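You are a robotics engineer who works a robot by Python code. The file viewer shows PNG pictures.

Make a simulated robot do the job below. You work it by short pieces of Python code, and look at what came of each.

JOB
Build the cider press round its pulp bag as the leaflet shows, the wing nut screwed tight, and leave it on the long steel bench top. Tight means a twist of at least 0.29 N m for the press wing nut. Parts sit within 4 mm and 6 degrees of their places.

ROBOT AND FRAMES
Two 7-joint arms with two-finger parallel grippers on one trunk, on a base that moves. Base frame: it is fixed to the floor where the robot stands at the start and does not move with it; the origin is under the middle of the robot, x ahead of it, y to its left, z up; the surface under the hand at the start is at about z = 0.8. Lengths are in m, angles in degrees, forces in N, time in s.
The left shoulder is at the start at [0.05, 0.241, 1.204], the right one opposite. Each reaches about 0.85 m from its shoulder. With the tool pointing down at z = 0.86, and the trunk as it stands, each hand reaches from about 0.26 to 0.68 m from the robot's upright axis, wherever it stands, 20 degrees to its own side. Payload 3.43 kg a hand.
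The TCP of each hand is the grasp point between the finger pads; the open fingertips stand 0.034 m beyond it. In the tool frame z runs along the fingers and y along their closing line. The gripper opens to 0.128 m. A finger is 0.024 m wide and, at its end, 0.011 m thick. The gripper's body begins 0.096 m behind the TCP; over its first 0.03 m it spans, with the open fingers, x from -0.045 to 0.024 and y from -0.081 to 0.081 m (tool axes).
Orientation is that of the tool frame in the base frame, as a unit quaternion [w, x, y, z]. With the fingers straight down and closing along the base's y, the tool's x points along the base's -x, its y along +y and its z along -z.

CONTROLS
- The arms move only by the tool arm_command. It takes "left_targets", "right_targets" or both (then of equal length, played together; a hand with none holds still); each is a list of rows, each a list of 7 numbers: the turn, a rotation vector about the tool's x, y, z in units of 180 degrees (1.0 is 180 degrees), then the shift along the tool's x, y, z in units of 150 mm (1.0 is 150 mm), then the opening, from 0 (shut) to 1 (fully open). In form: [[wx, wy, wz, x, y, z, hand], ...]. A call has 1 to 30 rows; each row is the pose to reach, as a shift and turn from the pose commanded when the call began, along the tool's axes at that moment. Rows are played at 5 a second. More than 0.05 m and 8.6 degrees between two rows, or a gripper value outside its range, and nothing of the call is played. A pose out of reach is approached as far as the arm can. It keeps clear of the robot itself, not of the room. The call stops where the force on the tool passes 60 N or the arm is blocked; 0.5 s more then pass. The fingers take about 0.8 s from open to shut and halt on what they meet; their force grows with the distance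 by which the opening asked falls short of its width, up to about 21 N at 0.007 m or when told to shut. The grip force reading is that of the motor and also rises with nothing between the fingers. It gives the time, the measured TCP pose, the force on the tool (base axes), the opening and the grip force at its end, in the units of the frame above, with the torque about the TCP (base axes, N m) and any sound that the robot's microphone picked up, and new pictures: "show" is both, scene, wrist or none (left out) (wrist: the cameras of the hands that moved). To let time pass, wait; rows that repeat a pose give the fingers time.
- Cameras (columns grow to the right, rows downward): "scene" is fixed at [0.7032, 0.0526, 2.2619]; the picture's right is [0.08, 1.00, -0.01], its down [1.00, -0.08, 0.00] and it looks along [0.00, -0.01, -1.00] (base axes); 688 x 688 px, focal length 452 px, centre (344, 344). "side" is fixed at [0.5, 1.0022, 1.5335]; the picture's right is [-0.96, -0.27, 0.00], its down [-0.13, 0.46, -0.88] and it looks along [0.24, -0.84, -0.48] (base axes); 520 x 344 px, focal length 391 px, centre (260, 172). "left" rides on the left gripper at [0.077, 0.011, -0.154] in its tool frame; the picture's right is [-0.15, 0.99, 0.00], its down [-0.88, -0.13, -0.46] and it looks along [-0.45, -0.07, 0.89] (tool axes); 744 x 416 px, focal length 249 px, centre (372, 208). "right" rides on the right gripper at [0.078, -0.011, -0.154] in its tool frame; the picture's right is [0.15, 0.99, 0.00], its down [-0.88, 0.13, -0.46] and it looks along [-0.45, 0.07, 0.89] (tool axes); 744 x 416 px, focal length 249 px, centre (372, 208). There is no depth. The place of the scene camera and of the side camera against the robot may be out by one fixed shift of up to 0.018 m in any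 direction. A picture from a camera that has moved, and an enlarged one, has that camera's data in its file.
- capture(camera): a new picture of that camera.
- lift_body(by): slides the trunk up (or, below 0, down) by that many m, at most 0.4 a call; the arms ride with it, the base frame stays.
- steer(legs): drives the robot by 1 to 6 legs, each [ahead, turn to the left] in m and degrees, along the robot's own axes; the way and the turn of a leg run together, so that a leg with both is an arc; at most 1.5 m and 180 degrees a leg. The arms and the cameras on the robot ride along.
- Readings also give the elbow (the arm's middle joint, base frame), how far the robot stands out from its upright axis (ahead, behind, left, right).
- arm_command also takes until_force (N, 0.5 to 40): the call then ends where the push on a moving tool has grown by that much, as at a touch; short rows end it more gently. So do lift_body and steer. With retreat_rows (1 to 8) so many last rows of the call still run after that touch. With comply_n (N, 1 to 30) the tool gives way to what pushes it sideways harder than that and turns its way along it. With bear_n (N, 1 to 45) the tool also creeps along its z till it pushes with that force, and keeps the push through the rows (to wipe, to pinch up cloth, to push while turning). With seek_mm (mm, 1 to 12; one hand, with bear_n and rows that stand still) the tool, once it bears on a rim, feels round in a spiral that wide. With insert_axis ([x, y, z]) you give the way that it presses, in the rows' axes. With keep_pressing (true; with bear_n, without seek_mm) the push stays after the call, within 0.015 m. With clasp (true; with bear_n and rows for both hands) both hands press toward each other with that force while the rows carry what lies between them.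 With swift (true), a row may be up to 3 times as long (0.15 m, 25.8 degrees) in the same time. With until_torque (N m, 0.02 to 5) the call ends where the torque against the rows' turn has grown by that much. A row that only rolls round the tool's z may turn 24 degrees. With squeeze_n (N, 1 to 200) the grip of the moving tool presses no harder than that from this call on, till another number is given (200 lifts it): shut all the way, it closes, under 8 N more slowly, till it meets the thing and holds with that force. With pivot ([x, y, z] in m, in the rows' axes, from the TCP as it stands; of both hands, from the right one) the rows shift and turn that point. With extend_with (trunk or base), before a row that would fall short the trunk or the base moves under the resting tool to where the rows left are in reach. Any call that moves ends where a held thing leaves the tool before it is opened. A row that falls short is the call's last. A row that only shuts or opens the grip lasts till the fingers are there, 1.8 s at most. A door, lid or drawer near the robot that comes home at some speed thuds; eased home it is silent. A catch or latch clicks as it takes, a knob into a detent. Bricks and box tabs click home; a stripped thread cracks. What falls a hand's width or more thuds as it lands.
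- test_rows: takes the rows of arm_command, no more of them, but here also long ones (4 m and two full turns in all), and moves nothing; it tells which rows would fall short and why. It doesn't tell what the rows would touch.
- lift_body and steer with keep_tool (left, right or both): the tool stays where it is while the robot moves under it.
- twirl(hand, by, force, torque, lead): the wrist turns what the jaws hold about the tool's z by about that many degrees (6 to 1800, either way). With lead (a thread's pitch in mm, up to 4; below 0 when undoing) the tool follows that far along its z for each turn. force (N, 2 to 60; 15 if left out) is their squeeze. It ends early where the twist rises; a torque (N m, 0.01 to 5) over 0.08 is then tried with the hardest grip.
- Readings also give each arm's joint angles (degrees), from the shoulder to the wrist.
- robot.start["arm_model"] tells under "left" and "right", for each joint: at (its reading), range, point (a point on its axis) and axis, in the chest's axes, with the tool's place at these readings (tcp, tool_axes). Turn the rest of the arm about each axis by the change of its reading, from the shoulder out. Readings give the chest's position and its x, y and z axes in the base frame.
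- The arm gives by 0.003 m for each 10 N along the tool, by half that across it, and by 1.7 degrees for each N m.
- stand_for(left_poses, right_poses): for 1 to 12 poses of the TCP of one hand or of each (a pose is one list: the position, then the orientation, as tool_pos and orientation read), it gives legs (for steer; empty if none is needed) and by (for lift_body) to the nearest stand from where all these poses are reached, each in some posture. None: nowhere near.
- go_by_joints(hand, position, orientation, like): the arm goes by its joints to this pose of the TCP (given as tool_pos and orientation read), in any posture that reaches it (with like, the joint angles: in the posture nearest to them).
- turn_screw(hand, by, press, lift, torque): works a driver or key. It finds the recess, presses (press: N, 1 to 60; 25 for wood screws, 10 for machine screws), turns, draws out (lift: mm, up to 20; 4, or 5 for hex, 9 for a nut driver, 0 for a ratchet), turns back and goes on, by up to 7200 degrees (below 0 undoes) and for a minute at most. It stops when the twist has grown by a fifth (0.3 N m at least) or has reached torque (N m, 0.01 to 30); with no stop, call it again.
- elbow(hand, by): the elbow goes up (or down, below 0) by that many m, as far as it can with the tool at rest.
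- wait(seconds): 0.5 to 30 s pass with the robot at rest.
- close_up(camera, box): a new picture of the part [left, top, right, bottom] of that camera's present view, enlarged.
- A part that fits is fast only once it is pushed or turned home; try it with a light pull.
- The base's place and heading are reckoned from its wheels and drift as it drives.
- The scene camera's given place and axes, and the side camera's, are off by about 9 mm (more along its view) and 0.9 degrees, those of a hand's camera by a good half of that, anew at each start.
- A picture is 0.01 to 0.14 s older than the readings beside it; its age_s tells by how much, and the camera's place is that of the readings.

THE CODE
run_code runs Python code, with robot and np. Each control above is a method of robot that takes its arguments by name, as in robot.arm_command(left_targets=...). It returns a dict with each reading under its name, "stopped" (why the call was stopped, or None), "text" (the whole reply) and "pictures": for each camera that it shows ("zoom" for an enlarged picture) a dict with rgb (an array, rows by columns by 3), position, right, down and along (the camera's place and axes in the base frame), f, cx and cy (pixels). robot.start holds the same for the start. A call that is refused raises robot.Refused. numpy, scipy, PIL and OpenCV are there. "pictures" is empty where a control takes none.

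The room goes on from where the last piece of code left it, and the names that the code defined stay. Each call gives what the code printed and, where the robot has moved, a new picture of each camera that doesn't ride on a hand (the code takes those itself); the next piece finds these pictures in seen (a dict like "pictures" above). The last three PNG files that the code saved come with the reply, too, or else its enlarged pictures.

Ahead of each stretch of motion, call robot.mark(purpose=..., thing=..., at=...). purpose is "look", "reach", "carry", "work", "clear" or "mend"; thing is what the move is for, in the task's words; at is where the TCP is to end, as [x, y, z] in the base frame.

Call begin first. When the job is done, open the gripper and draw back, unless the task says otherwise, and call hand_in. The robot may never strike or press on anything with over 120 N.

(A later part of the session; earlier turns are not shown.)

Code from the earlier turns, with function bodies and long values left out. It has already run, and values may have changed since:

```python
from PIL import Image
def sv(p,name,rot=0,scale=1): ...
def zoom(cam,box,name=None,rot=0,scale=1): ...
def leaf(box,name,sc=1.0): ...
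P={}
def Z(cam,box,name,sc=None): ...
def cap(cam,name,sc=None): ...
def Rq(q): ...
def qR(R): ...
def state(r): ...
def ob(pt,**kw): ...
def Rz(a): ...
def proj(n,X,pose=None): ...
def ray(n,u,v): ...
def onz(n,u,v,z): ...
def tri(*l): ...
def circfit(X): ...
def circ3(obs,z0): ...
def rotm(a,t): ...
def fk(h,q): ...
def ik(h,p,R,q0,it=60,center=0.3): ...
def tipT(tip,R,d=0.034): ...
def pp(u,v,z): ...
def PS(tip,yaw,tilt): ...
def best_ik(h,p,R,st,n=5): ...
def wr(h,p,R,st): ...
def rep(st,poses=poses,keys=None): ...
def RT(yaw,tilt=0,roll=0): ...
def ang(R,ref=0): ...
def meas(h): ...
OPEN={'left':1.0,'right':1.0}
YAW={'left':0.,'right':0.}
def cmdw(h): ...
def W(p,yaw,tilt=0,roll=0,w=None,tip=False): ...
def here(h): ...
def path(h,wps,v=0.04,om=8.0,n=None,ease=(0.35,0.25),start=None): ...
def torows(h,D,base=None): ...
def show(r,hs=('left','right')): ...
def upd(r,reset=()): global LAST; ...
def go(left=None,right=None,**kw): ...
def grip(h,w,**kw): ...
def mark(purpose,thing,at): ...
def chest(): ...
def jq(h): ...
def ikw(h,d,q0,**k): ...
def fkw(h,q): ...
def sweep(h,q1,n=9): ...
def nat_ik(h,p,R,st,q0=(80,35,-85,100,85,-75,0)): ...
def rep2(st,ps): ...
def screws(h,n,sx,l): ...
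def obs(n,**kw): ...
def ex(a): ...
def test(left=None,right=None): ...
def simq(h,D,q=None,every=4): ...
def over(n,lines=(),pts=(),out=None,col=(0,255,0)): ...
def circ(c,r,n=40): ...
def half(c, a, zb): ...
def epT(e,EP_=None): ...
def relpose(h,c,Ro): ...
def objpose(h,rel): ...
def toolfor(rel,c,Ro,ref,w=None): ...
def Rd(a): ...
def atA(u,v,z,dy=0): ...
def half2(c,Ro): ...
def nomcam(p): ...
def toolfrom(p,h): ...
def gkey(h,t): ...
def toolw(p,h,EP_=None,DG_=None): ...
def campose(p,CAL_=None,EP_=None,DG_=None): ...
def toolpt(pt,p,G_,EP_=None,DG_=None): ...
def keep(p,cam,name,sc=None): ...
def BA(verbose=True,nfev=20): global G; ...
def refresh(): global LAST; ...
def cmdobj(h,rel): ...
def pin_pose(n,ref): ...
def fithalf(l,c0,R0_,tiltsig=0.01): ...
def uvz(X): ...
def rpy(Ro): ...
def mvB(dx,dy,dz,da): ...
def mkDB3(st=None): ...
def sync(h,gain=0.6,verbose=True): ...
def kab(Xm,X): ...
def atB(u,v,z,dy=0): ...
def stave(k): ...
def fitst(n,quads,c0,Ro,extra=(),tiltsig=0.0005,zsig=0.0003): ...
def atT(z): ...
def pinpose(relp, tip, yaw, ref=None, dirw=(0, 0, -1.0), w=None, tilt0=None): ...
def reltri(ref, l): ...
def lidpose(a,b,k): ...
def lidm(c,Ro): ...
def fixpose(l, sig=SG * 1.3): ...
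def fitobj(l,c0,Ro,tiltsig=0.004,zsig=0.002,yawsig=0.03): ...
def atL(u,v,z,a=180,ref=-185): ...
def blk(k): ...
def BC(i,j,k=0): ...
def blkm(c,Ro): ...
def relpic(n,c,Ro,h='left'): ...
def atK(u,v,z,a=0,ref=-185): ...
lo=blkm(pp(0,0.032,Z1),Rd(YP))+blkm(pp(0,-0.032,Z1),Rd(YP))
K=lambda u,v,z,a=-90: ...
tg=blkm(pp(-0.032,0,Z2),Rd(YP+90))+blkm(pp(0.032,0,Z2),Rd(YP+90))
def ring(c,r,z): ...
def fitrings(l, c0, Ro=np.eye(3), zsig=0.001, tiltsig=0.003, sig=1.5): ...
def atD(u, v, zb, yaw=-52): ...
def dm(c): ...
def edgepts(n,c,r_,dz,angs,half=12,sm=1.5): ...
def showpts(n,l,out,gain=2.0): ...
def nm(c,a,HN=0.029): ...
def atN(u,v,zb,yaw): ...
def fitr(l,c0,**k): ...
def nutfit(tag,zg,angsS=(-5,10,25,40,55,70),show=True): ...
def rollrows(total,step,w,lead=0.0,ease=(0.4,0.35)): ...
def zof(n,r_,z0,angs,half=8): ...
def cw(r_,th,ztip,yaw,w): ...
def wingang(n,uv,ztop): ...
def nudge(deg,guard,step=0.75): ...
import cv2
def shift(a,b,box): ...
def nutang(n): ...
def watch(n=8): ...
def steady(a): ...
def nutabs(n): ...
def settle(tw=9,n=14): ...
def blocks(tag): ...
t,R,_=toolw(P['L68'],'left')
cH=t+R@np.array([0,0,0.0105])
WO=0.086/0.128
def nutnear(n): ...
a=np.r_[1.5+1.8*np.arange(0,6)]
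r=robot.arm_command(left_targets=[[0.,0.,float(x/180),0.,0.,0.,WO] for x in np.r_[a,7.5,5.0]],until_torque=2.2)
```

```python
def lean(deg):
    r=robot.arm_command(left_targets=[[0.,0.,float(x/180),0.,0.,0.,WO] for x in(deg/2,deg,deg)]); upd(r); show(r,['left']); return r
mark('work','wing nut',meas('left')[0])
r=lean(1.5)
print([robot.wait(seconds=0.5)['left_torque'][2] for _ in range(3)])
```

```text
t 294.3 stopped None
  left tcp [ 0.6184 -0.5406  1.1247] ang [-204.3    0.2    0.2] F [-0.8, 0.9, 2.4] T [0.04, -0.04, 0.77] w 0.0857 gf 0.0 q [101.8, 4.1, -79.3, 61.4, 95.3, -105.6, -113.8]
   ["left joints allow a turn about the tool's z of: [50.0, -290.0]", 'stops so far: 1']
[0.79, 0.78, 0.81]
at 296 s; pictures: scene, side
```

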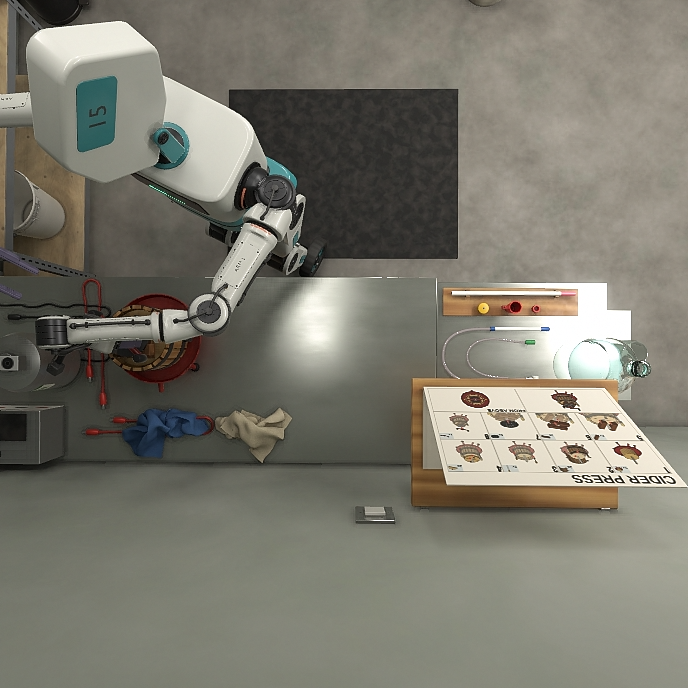

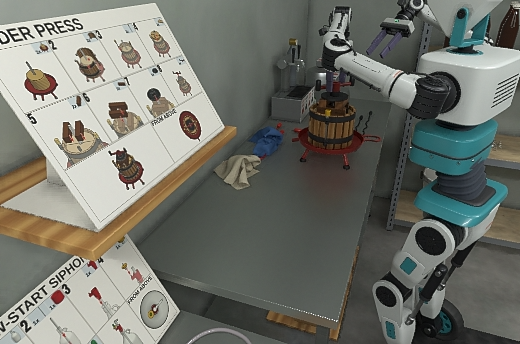

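```python
print([robot.wait(seconds=0.5)['left_torque'][2] for _ in range(8)])
r=robot.wait(seconds=0.5); upd(r)
blocks('R71b'); Z('side',[312,68,358,103],'S71'); print('angle',nutnear('S71'))
```

```text
[0.75, 0.79, 0.79, 0.75, 0.76, 0.81, 0.73, 0.76]
up near end [-8.23  0.51]; low near [-1.33  0.39]; knob [-0.33 -0.27]; staves [0.99 0.36]; up left end [ 2.68 -4.38]; 
angle 9.17209488399532
at 300 s; pictures: scene, side, R71b.png, S71.png
```

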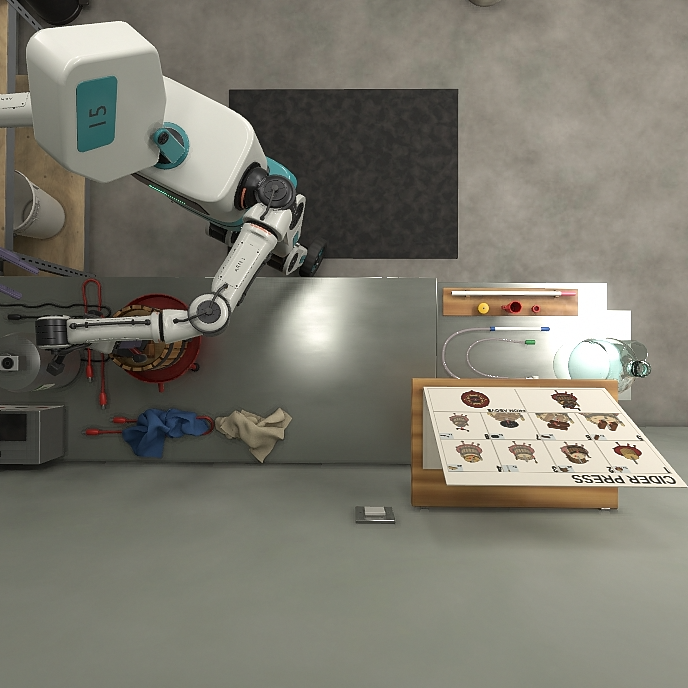

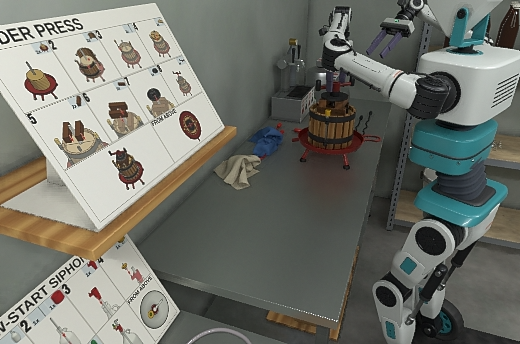

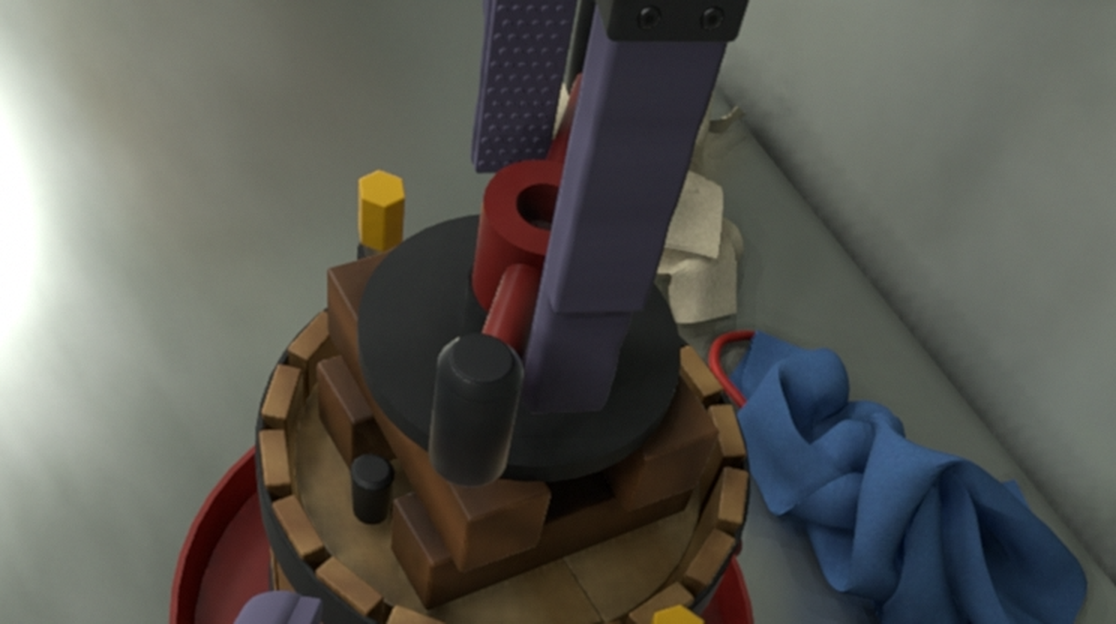

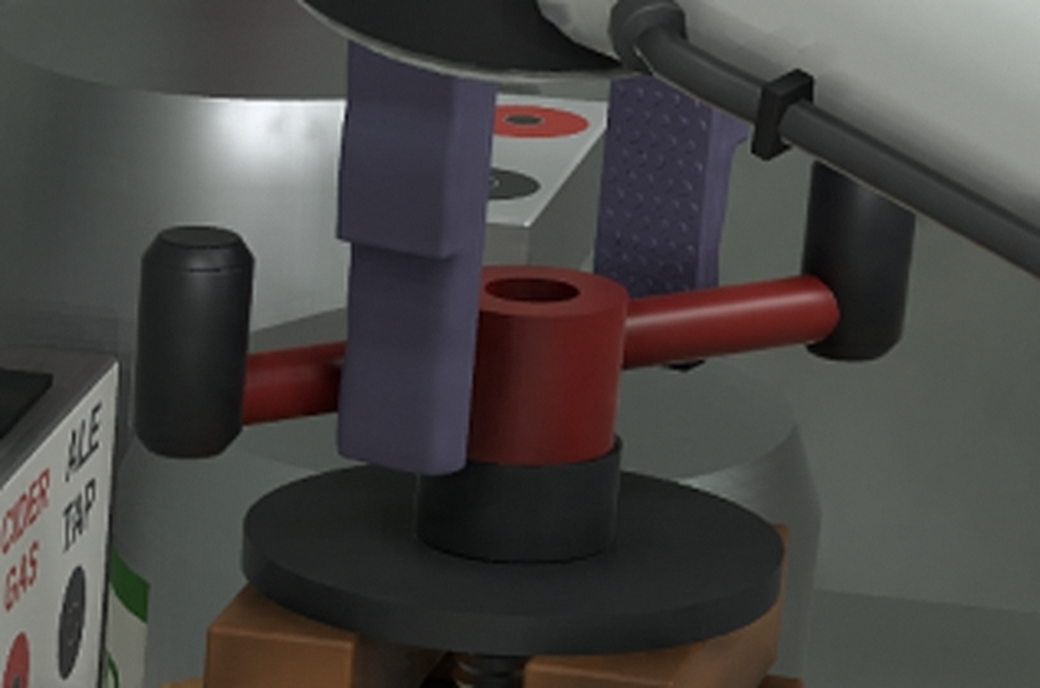

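```python
upd(r,['left']); OPEN['left']=WO
h0=here('left'); print(h0)
a=h0.copy(); a[3]+=6; a[2]+=0.002
b=a.copy(); b[3]+=6; b[2]+=0.066
c_=W((0.61,-0.44,1.21),-175,0,0,w=0.10)
d_=W((0.59,-0.22,1.20),-140,0,0,w=0.128)
D=np.r_[[a],path('left',[b,c_,d_],v=0.035,start=a)]
t_=robot.test_rows(left_targets=torows('left',D))['text']; print(len(D),t_)
for d in D: print(np.round(uvz(d[:3])-[0,0,0.034],3),round(d[3]),round(d[6]*0.128,3))
```

```text
[   0.6184   -0.5406    1.1247 -204.3195    0.213     0.166     0.6719]
15 every row is in reach
[-0.001 -0.001  1.093] -198 0.086
[-0.001 -0.001  1.105] -198 0.086
[-0.001 -0.001  1.128] -196 0.086
[-0.001 -0.     1.16 ] -192 0.086
[-0.006  0.029  1.17 ] -185 0.09
[-0.011  0.062  1.174] -180 0.095
[-0.017  0.096  1.176] -176 0.1
[-0.023  0.129  1.176] -170 0.104
[-0.028  0.162  1.176] -164 0.108
[-0.034  0.195  1.175] -159 0.113
[-0.04   0.229  1.174] -154 0.117
[-0.046  0.262  1.172] -148 0.121
[-0.05   0.29   1.169] -144 0.125
[-0.054  0.308  1.167] -141 0.127
[-0.055  0.316  1.166] -140 0.128
at 300 s; pictures: scene, side
```

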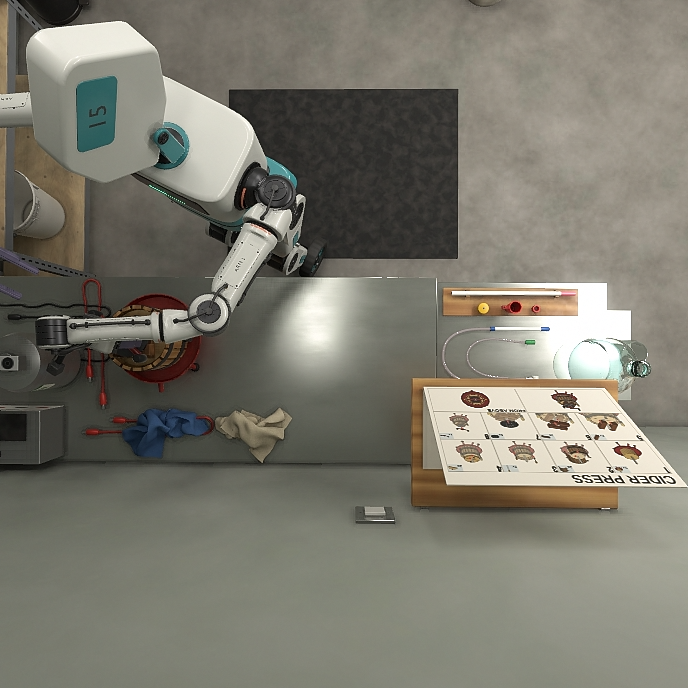

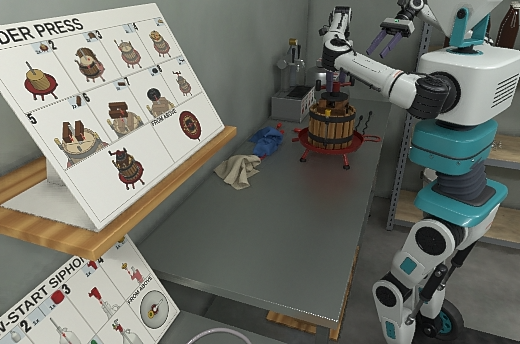

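```python
mark('clear','wing nut',D[-1])
r=go(left=D)
blocks('R72b')
Z('right',[300,45,470,215],'R72'); pin_pose('R72','R27')
Z('scene',[90,285,205,400],'s72')
Z('scene',[95,295,185,385],'s72b'); over('s72b',tg+lo,out='o3')
Z('side',[280,65,385,175],'S72')
Image.open('s72.png').save('s72.png')
```

```text
t 304.0 stopped None
  left tcp [ 0.5979 -0.2192  1.1996] ang [-141.5   -0.1    0.4] F [0.1, -0.2, 1.0] T [0.02, 0.0, 0.0] w 0.1278 gf 0.0 q [130.3, 60.8, -92.3, 115.3, 122.8, -110.1, -50.1]
   ["left joints allow a turn about the tool's z of: [120.0, -240.0]", 'stops so far: 1']
up near end [-8.87 -0.8 ]; low near [-1.91 -0.34]; knob [-1.29 -1.05]; staves [ 0.35 -0.09]; up left end [ 1.38 -5.32];
at 304 s; pictures: scene, side, o3.png, S72.png, s72.png
```

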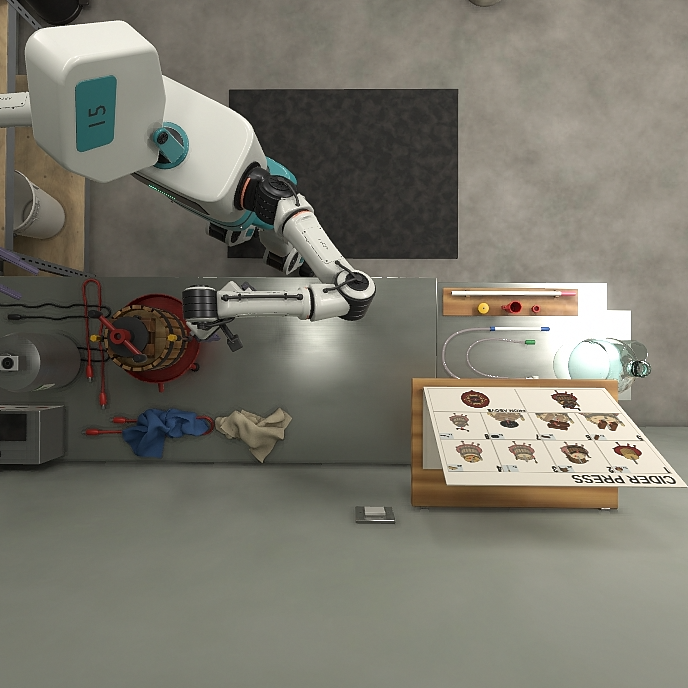

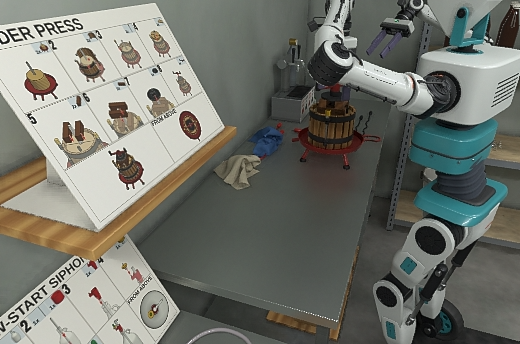

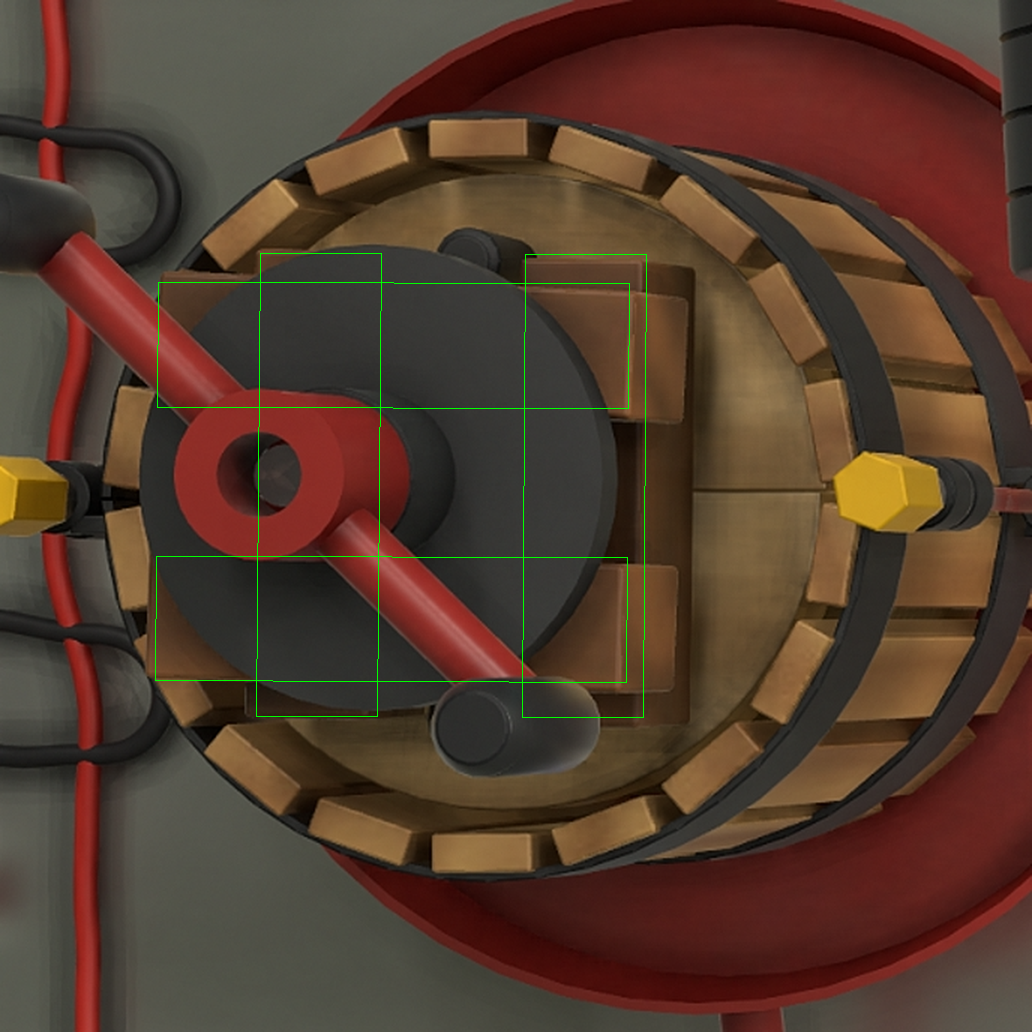

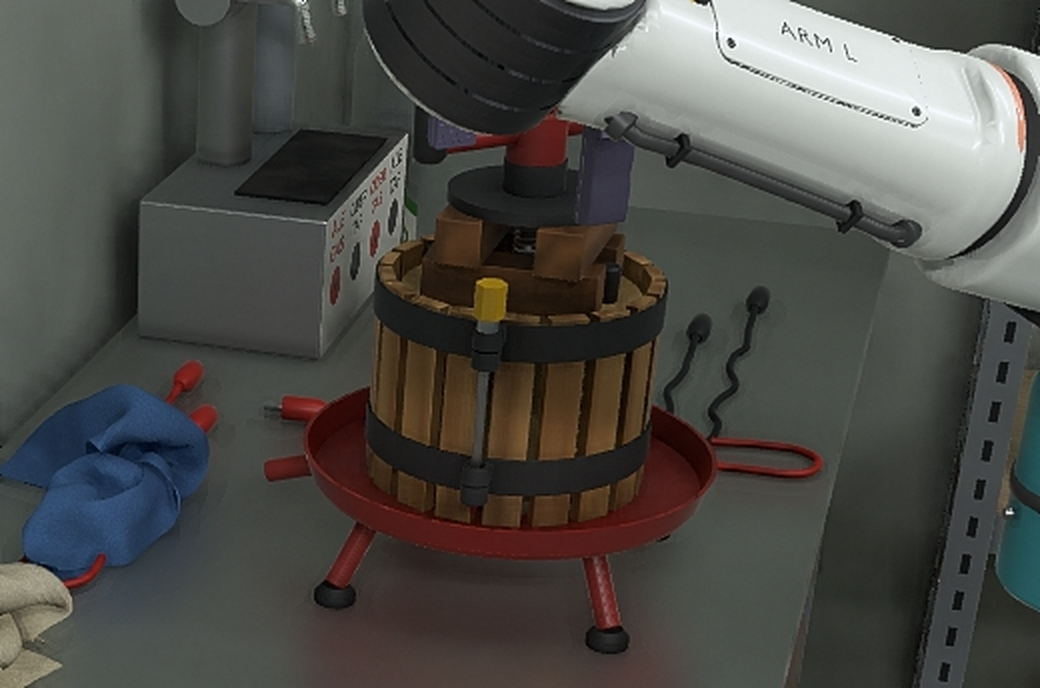

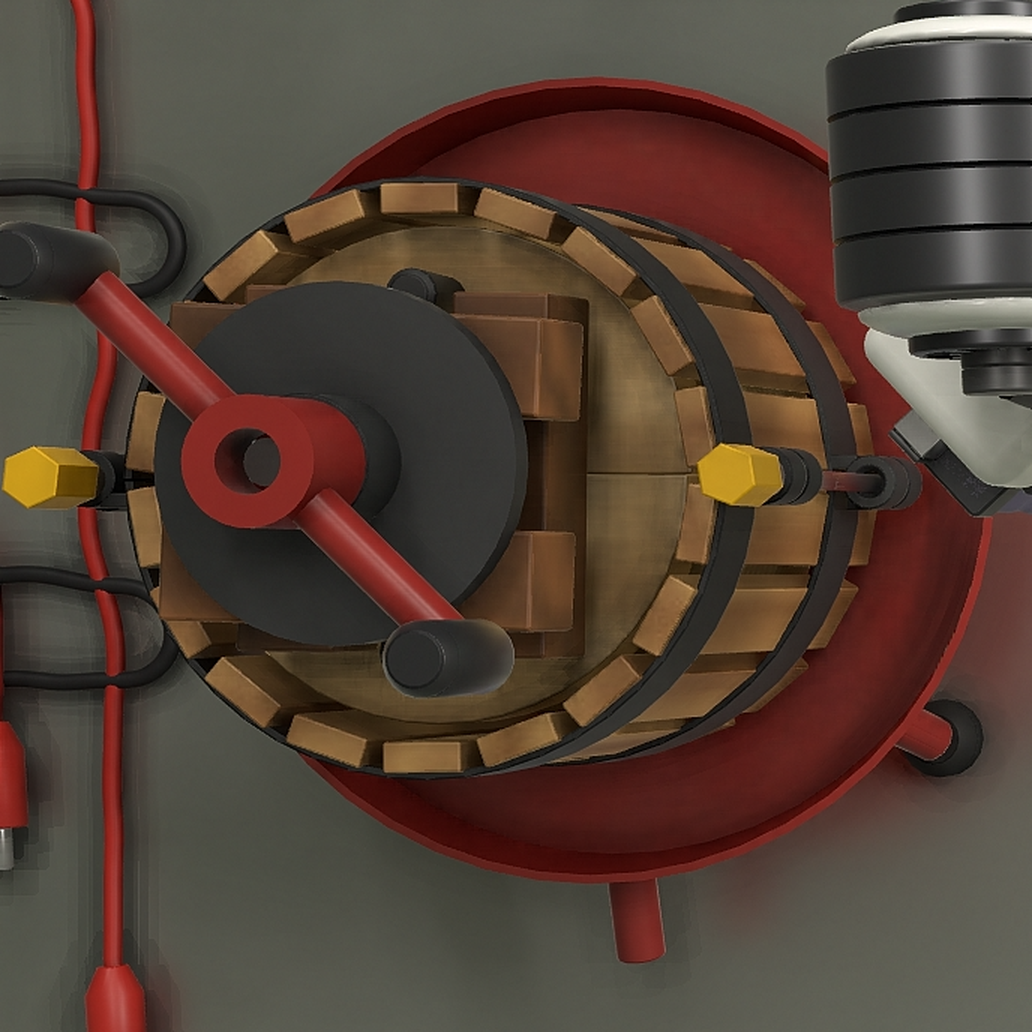

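```python
r=robot.wait(seconds=8); upd(r)
Z('scene',[95,295,185,385],'s73')
for k,b in {'upper -u':(560,270,700,430),'upper +u':(590,550,700,700),'handle':(420,665,610,790),'pin':(825,440,1000,545)}.items(): print(k,shift('s72b','s73',b))
a=robot.start['pictures']['scene']['rgb']; b=robot.capture(camera='scene')['pictures']['scene']['rgb']
m=np.concatenate([a[230:540],b[230:540]],0); Image.fromarray(m).resize((1101,992),Image.LANCZOS).save('o1.png')
Image.open('R72.png').save('o2.png')
Z('side',[20,0,250,230],'o3')
```

```text
upper -u [-0.   -0.01]
upper +u [-0.02  0.02]
handle [-0.02  0.  ]
pin [-0.01 -0.01]
at 312 s; pictures: scene, side, o1.png, o2.png, o3.png
```

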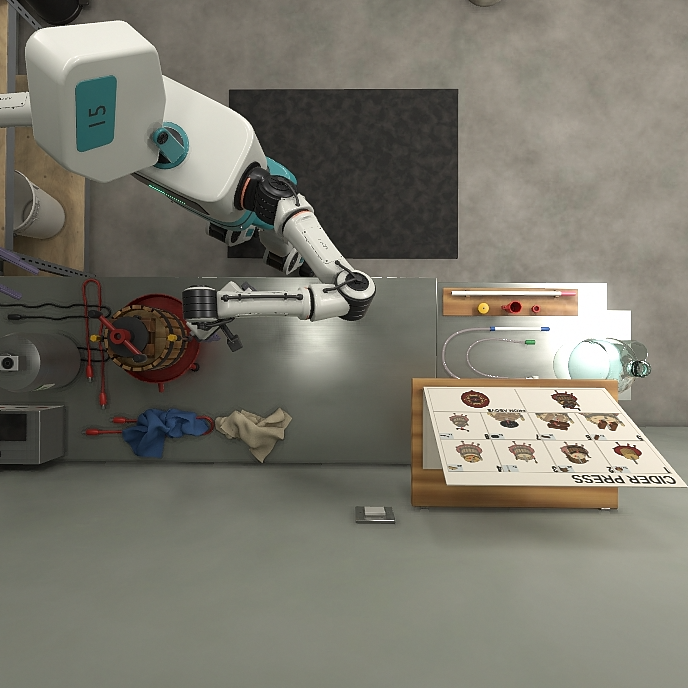

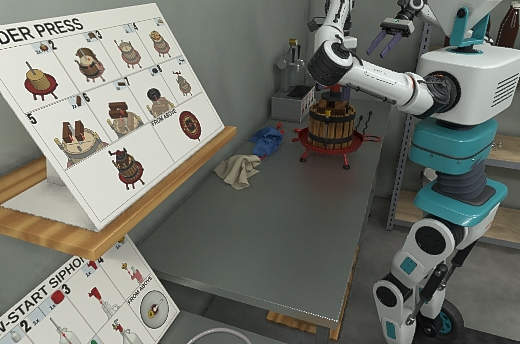

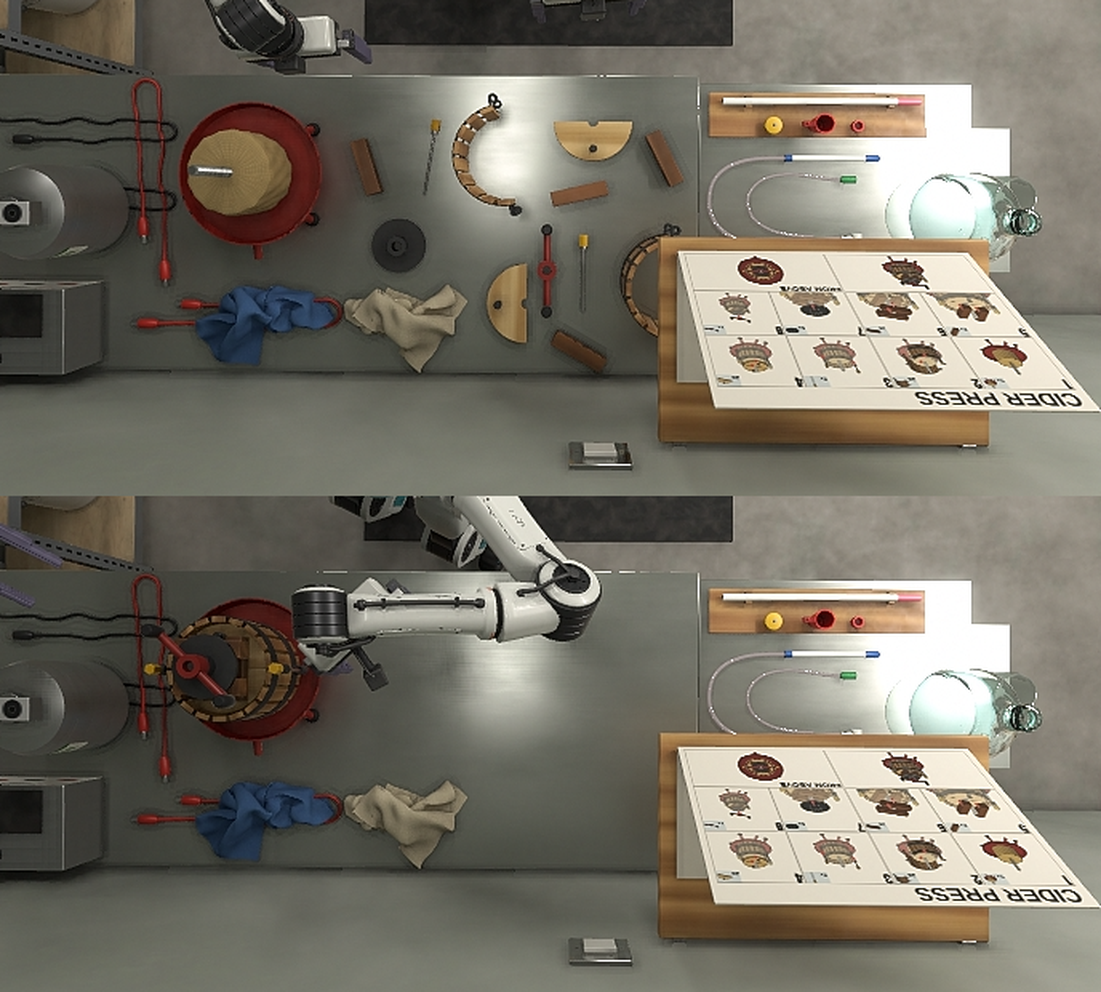

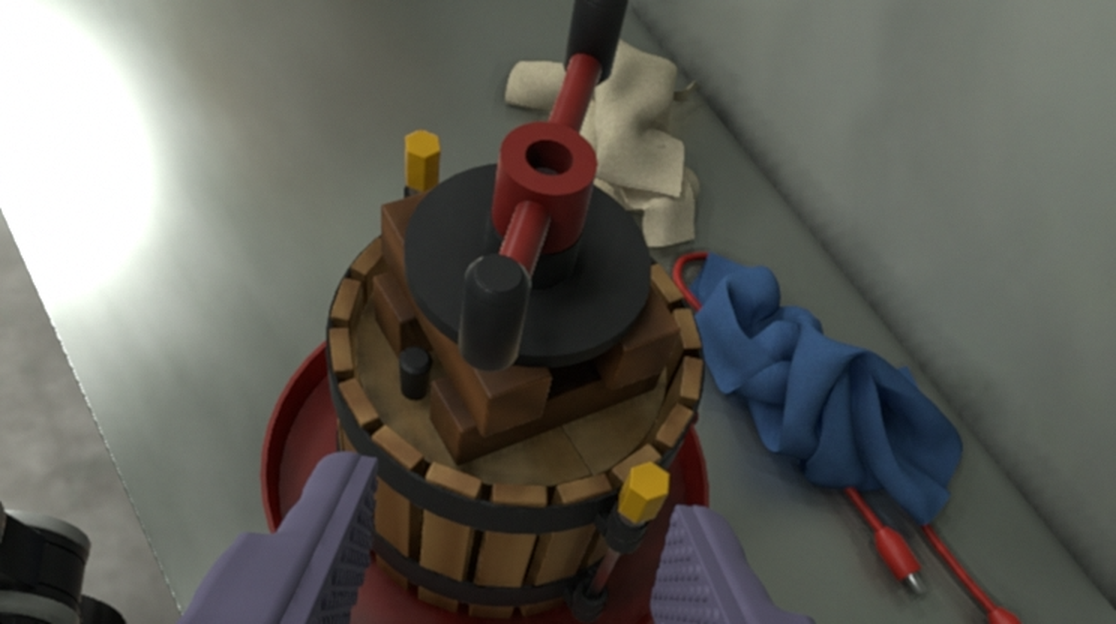

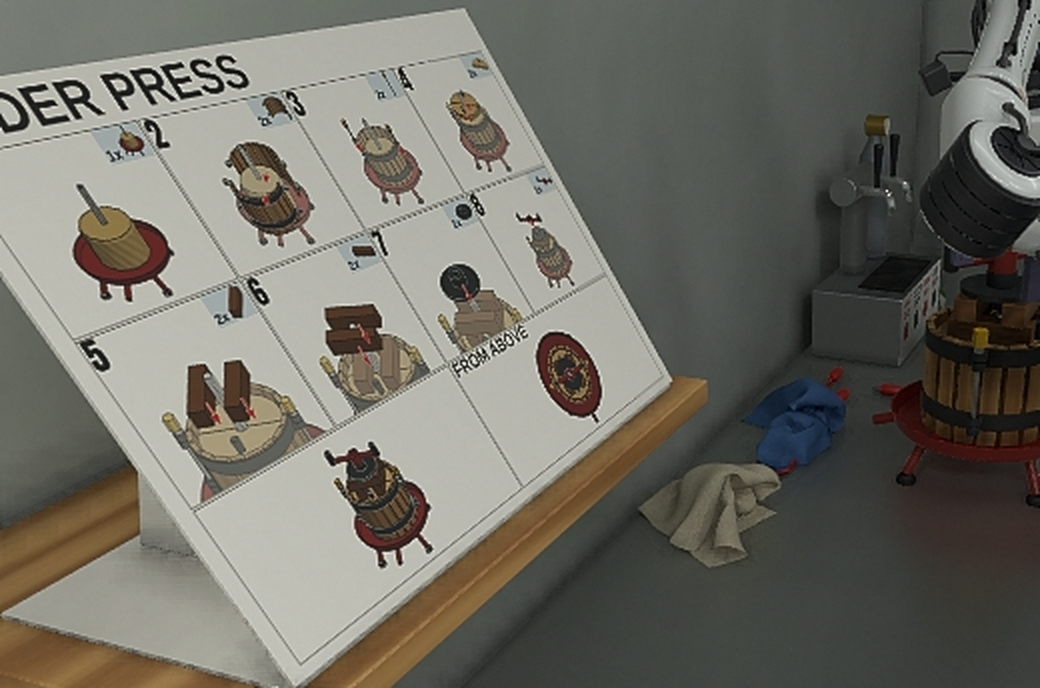

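Request:
hand_in()

```text
Handed in.
```

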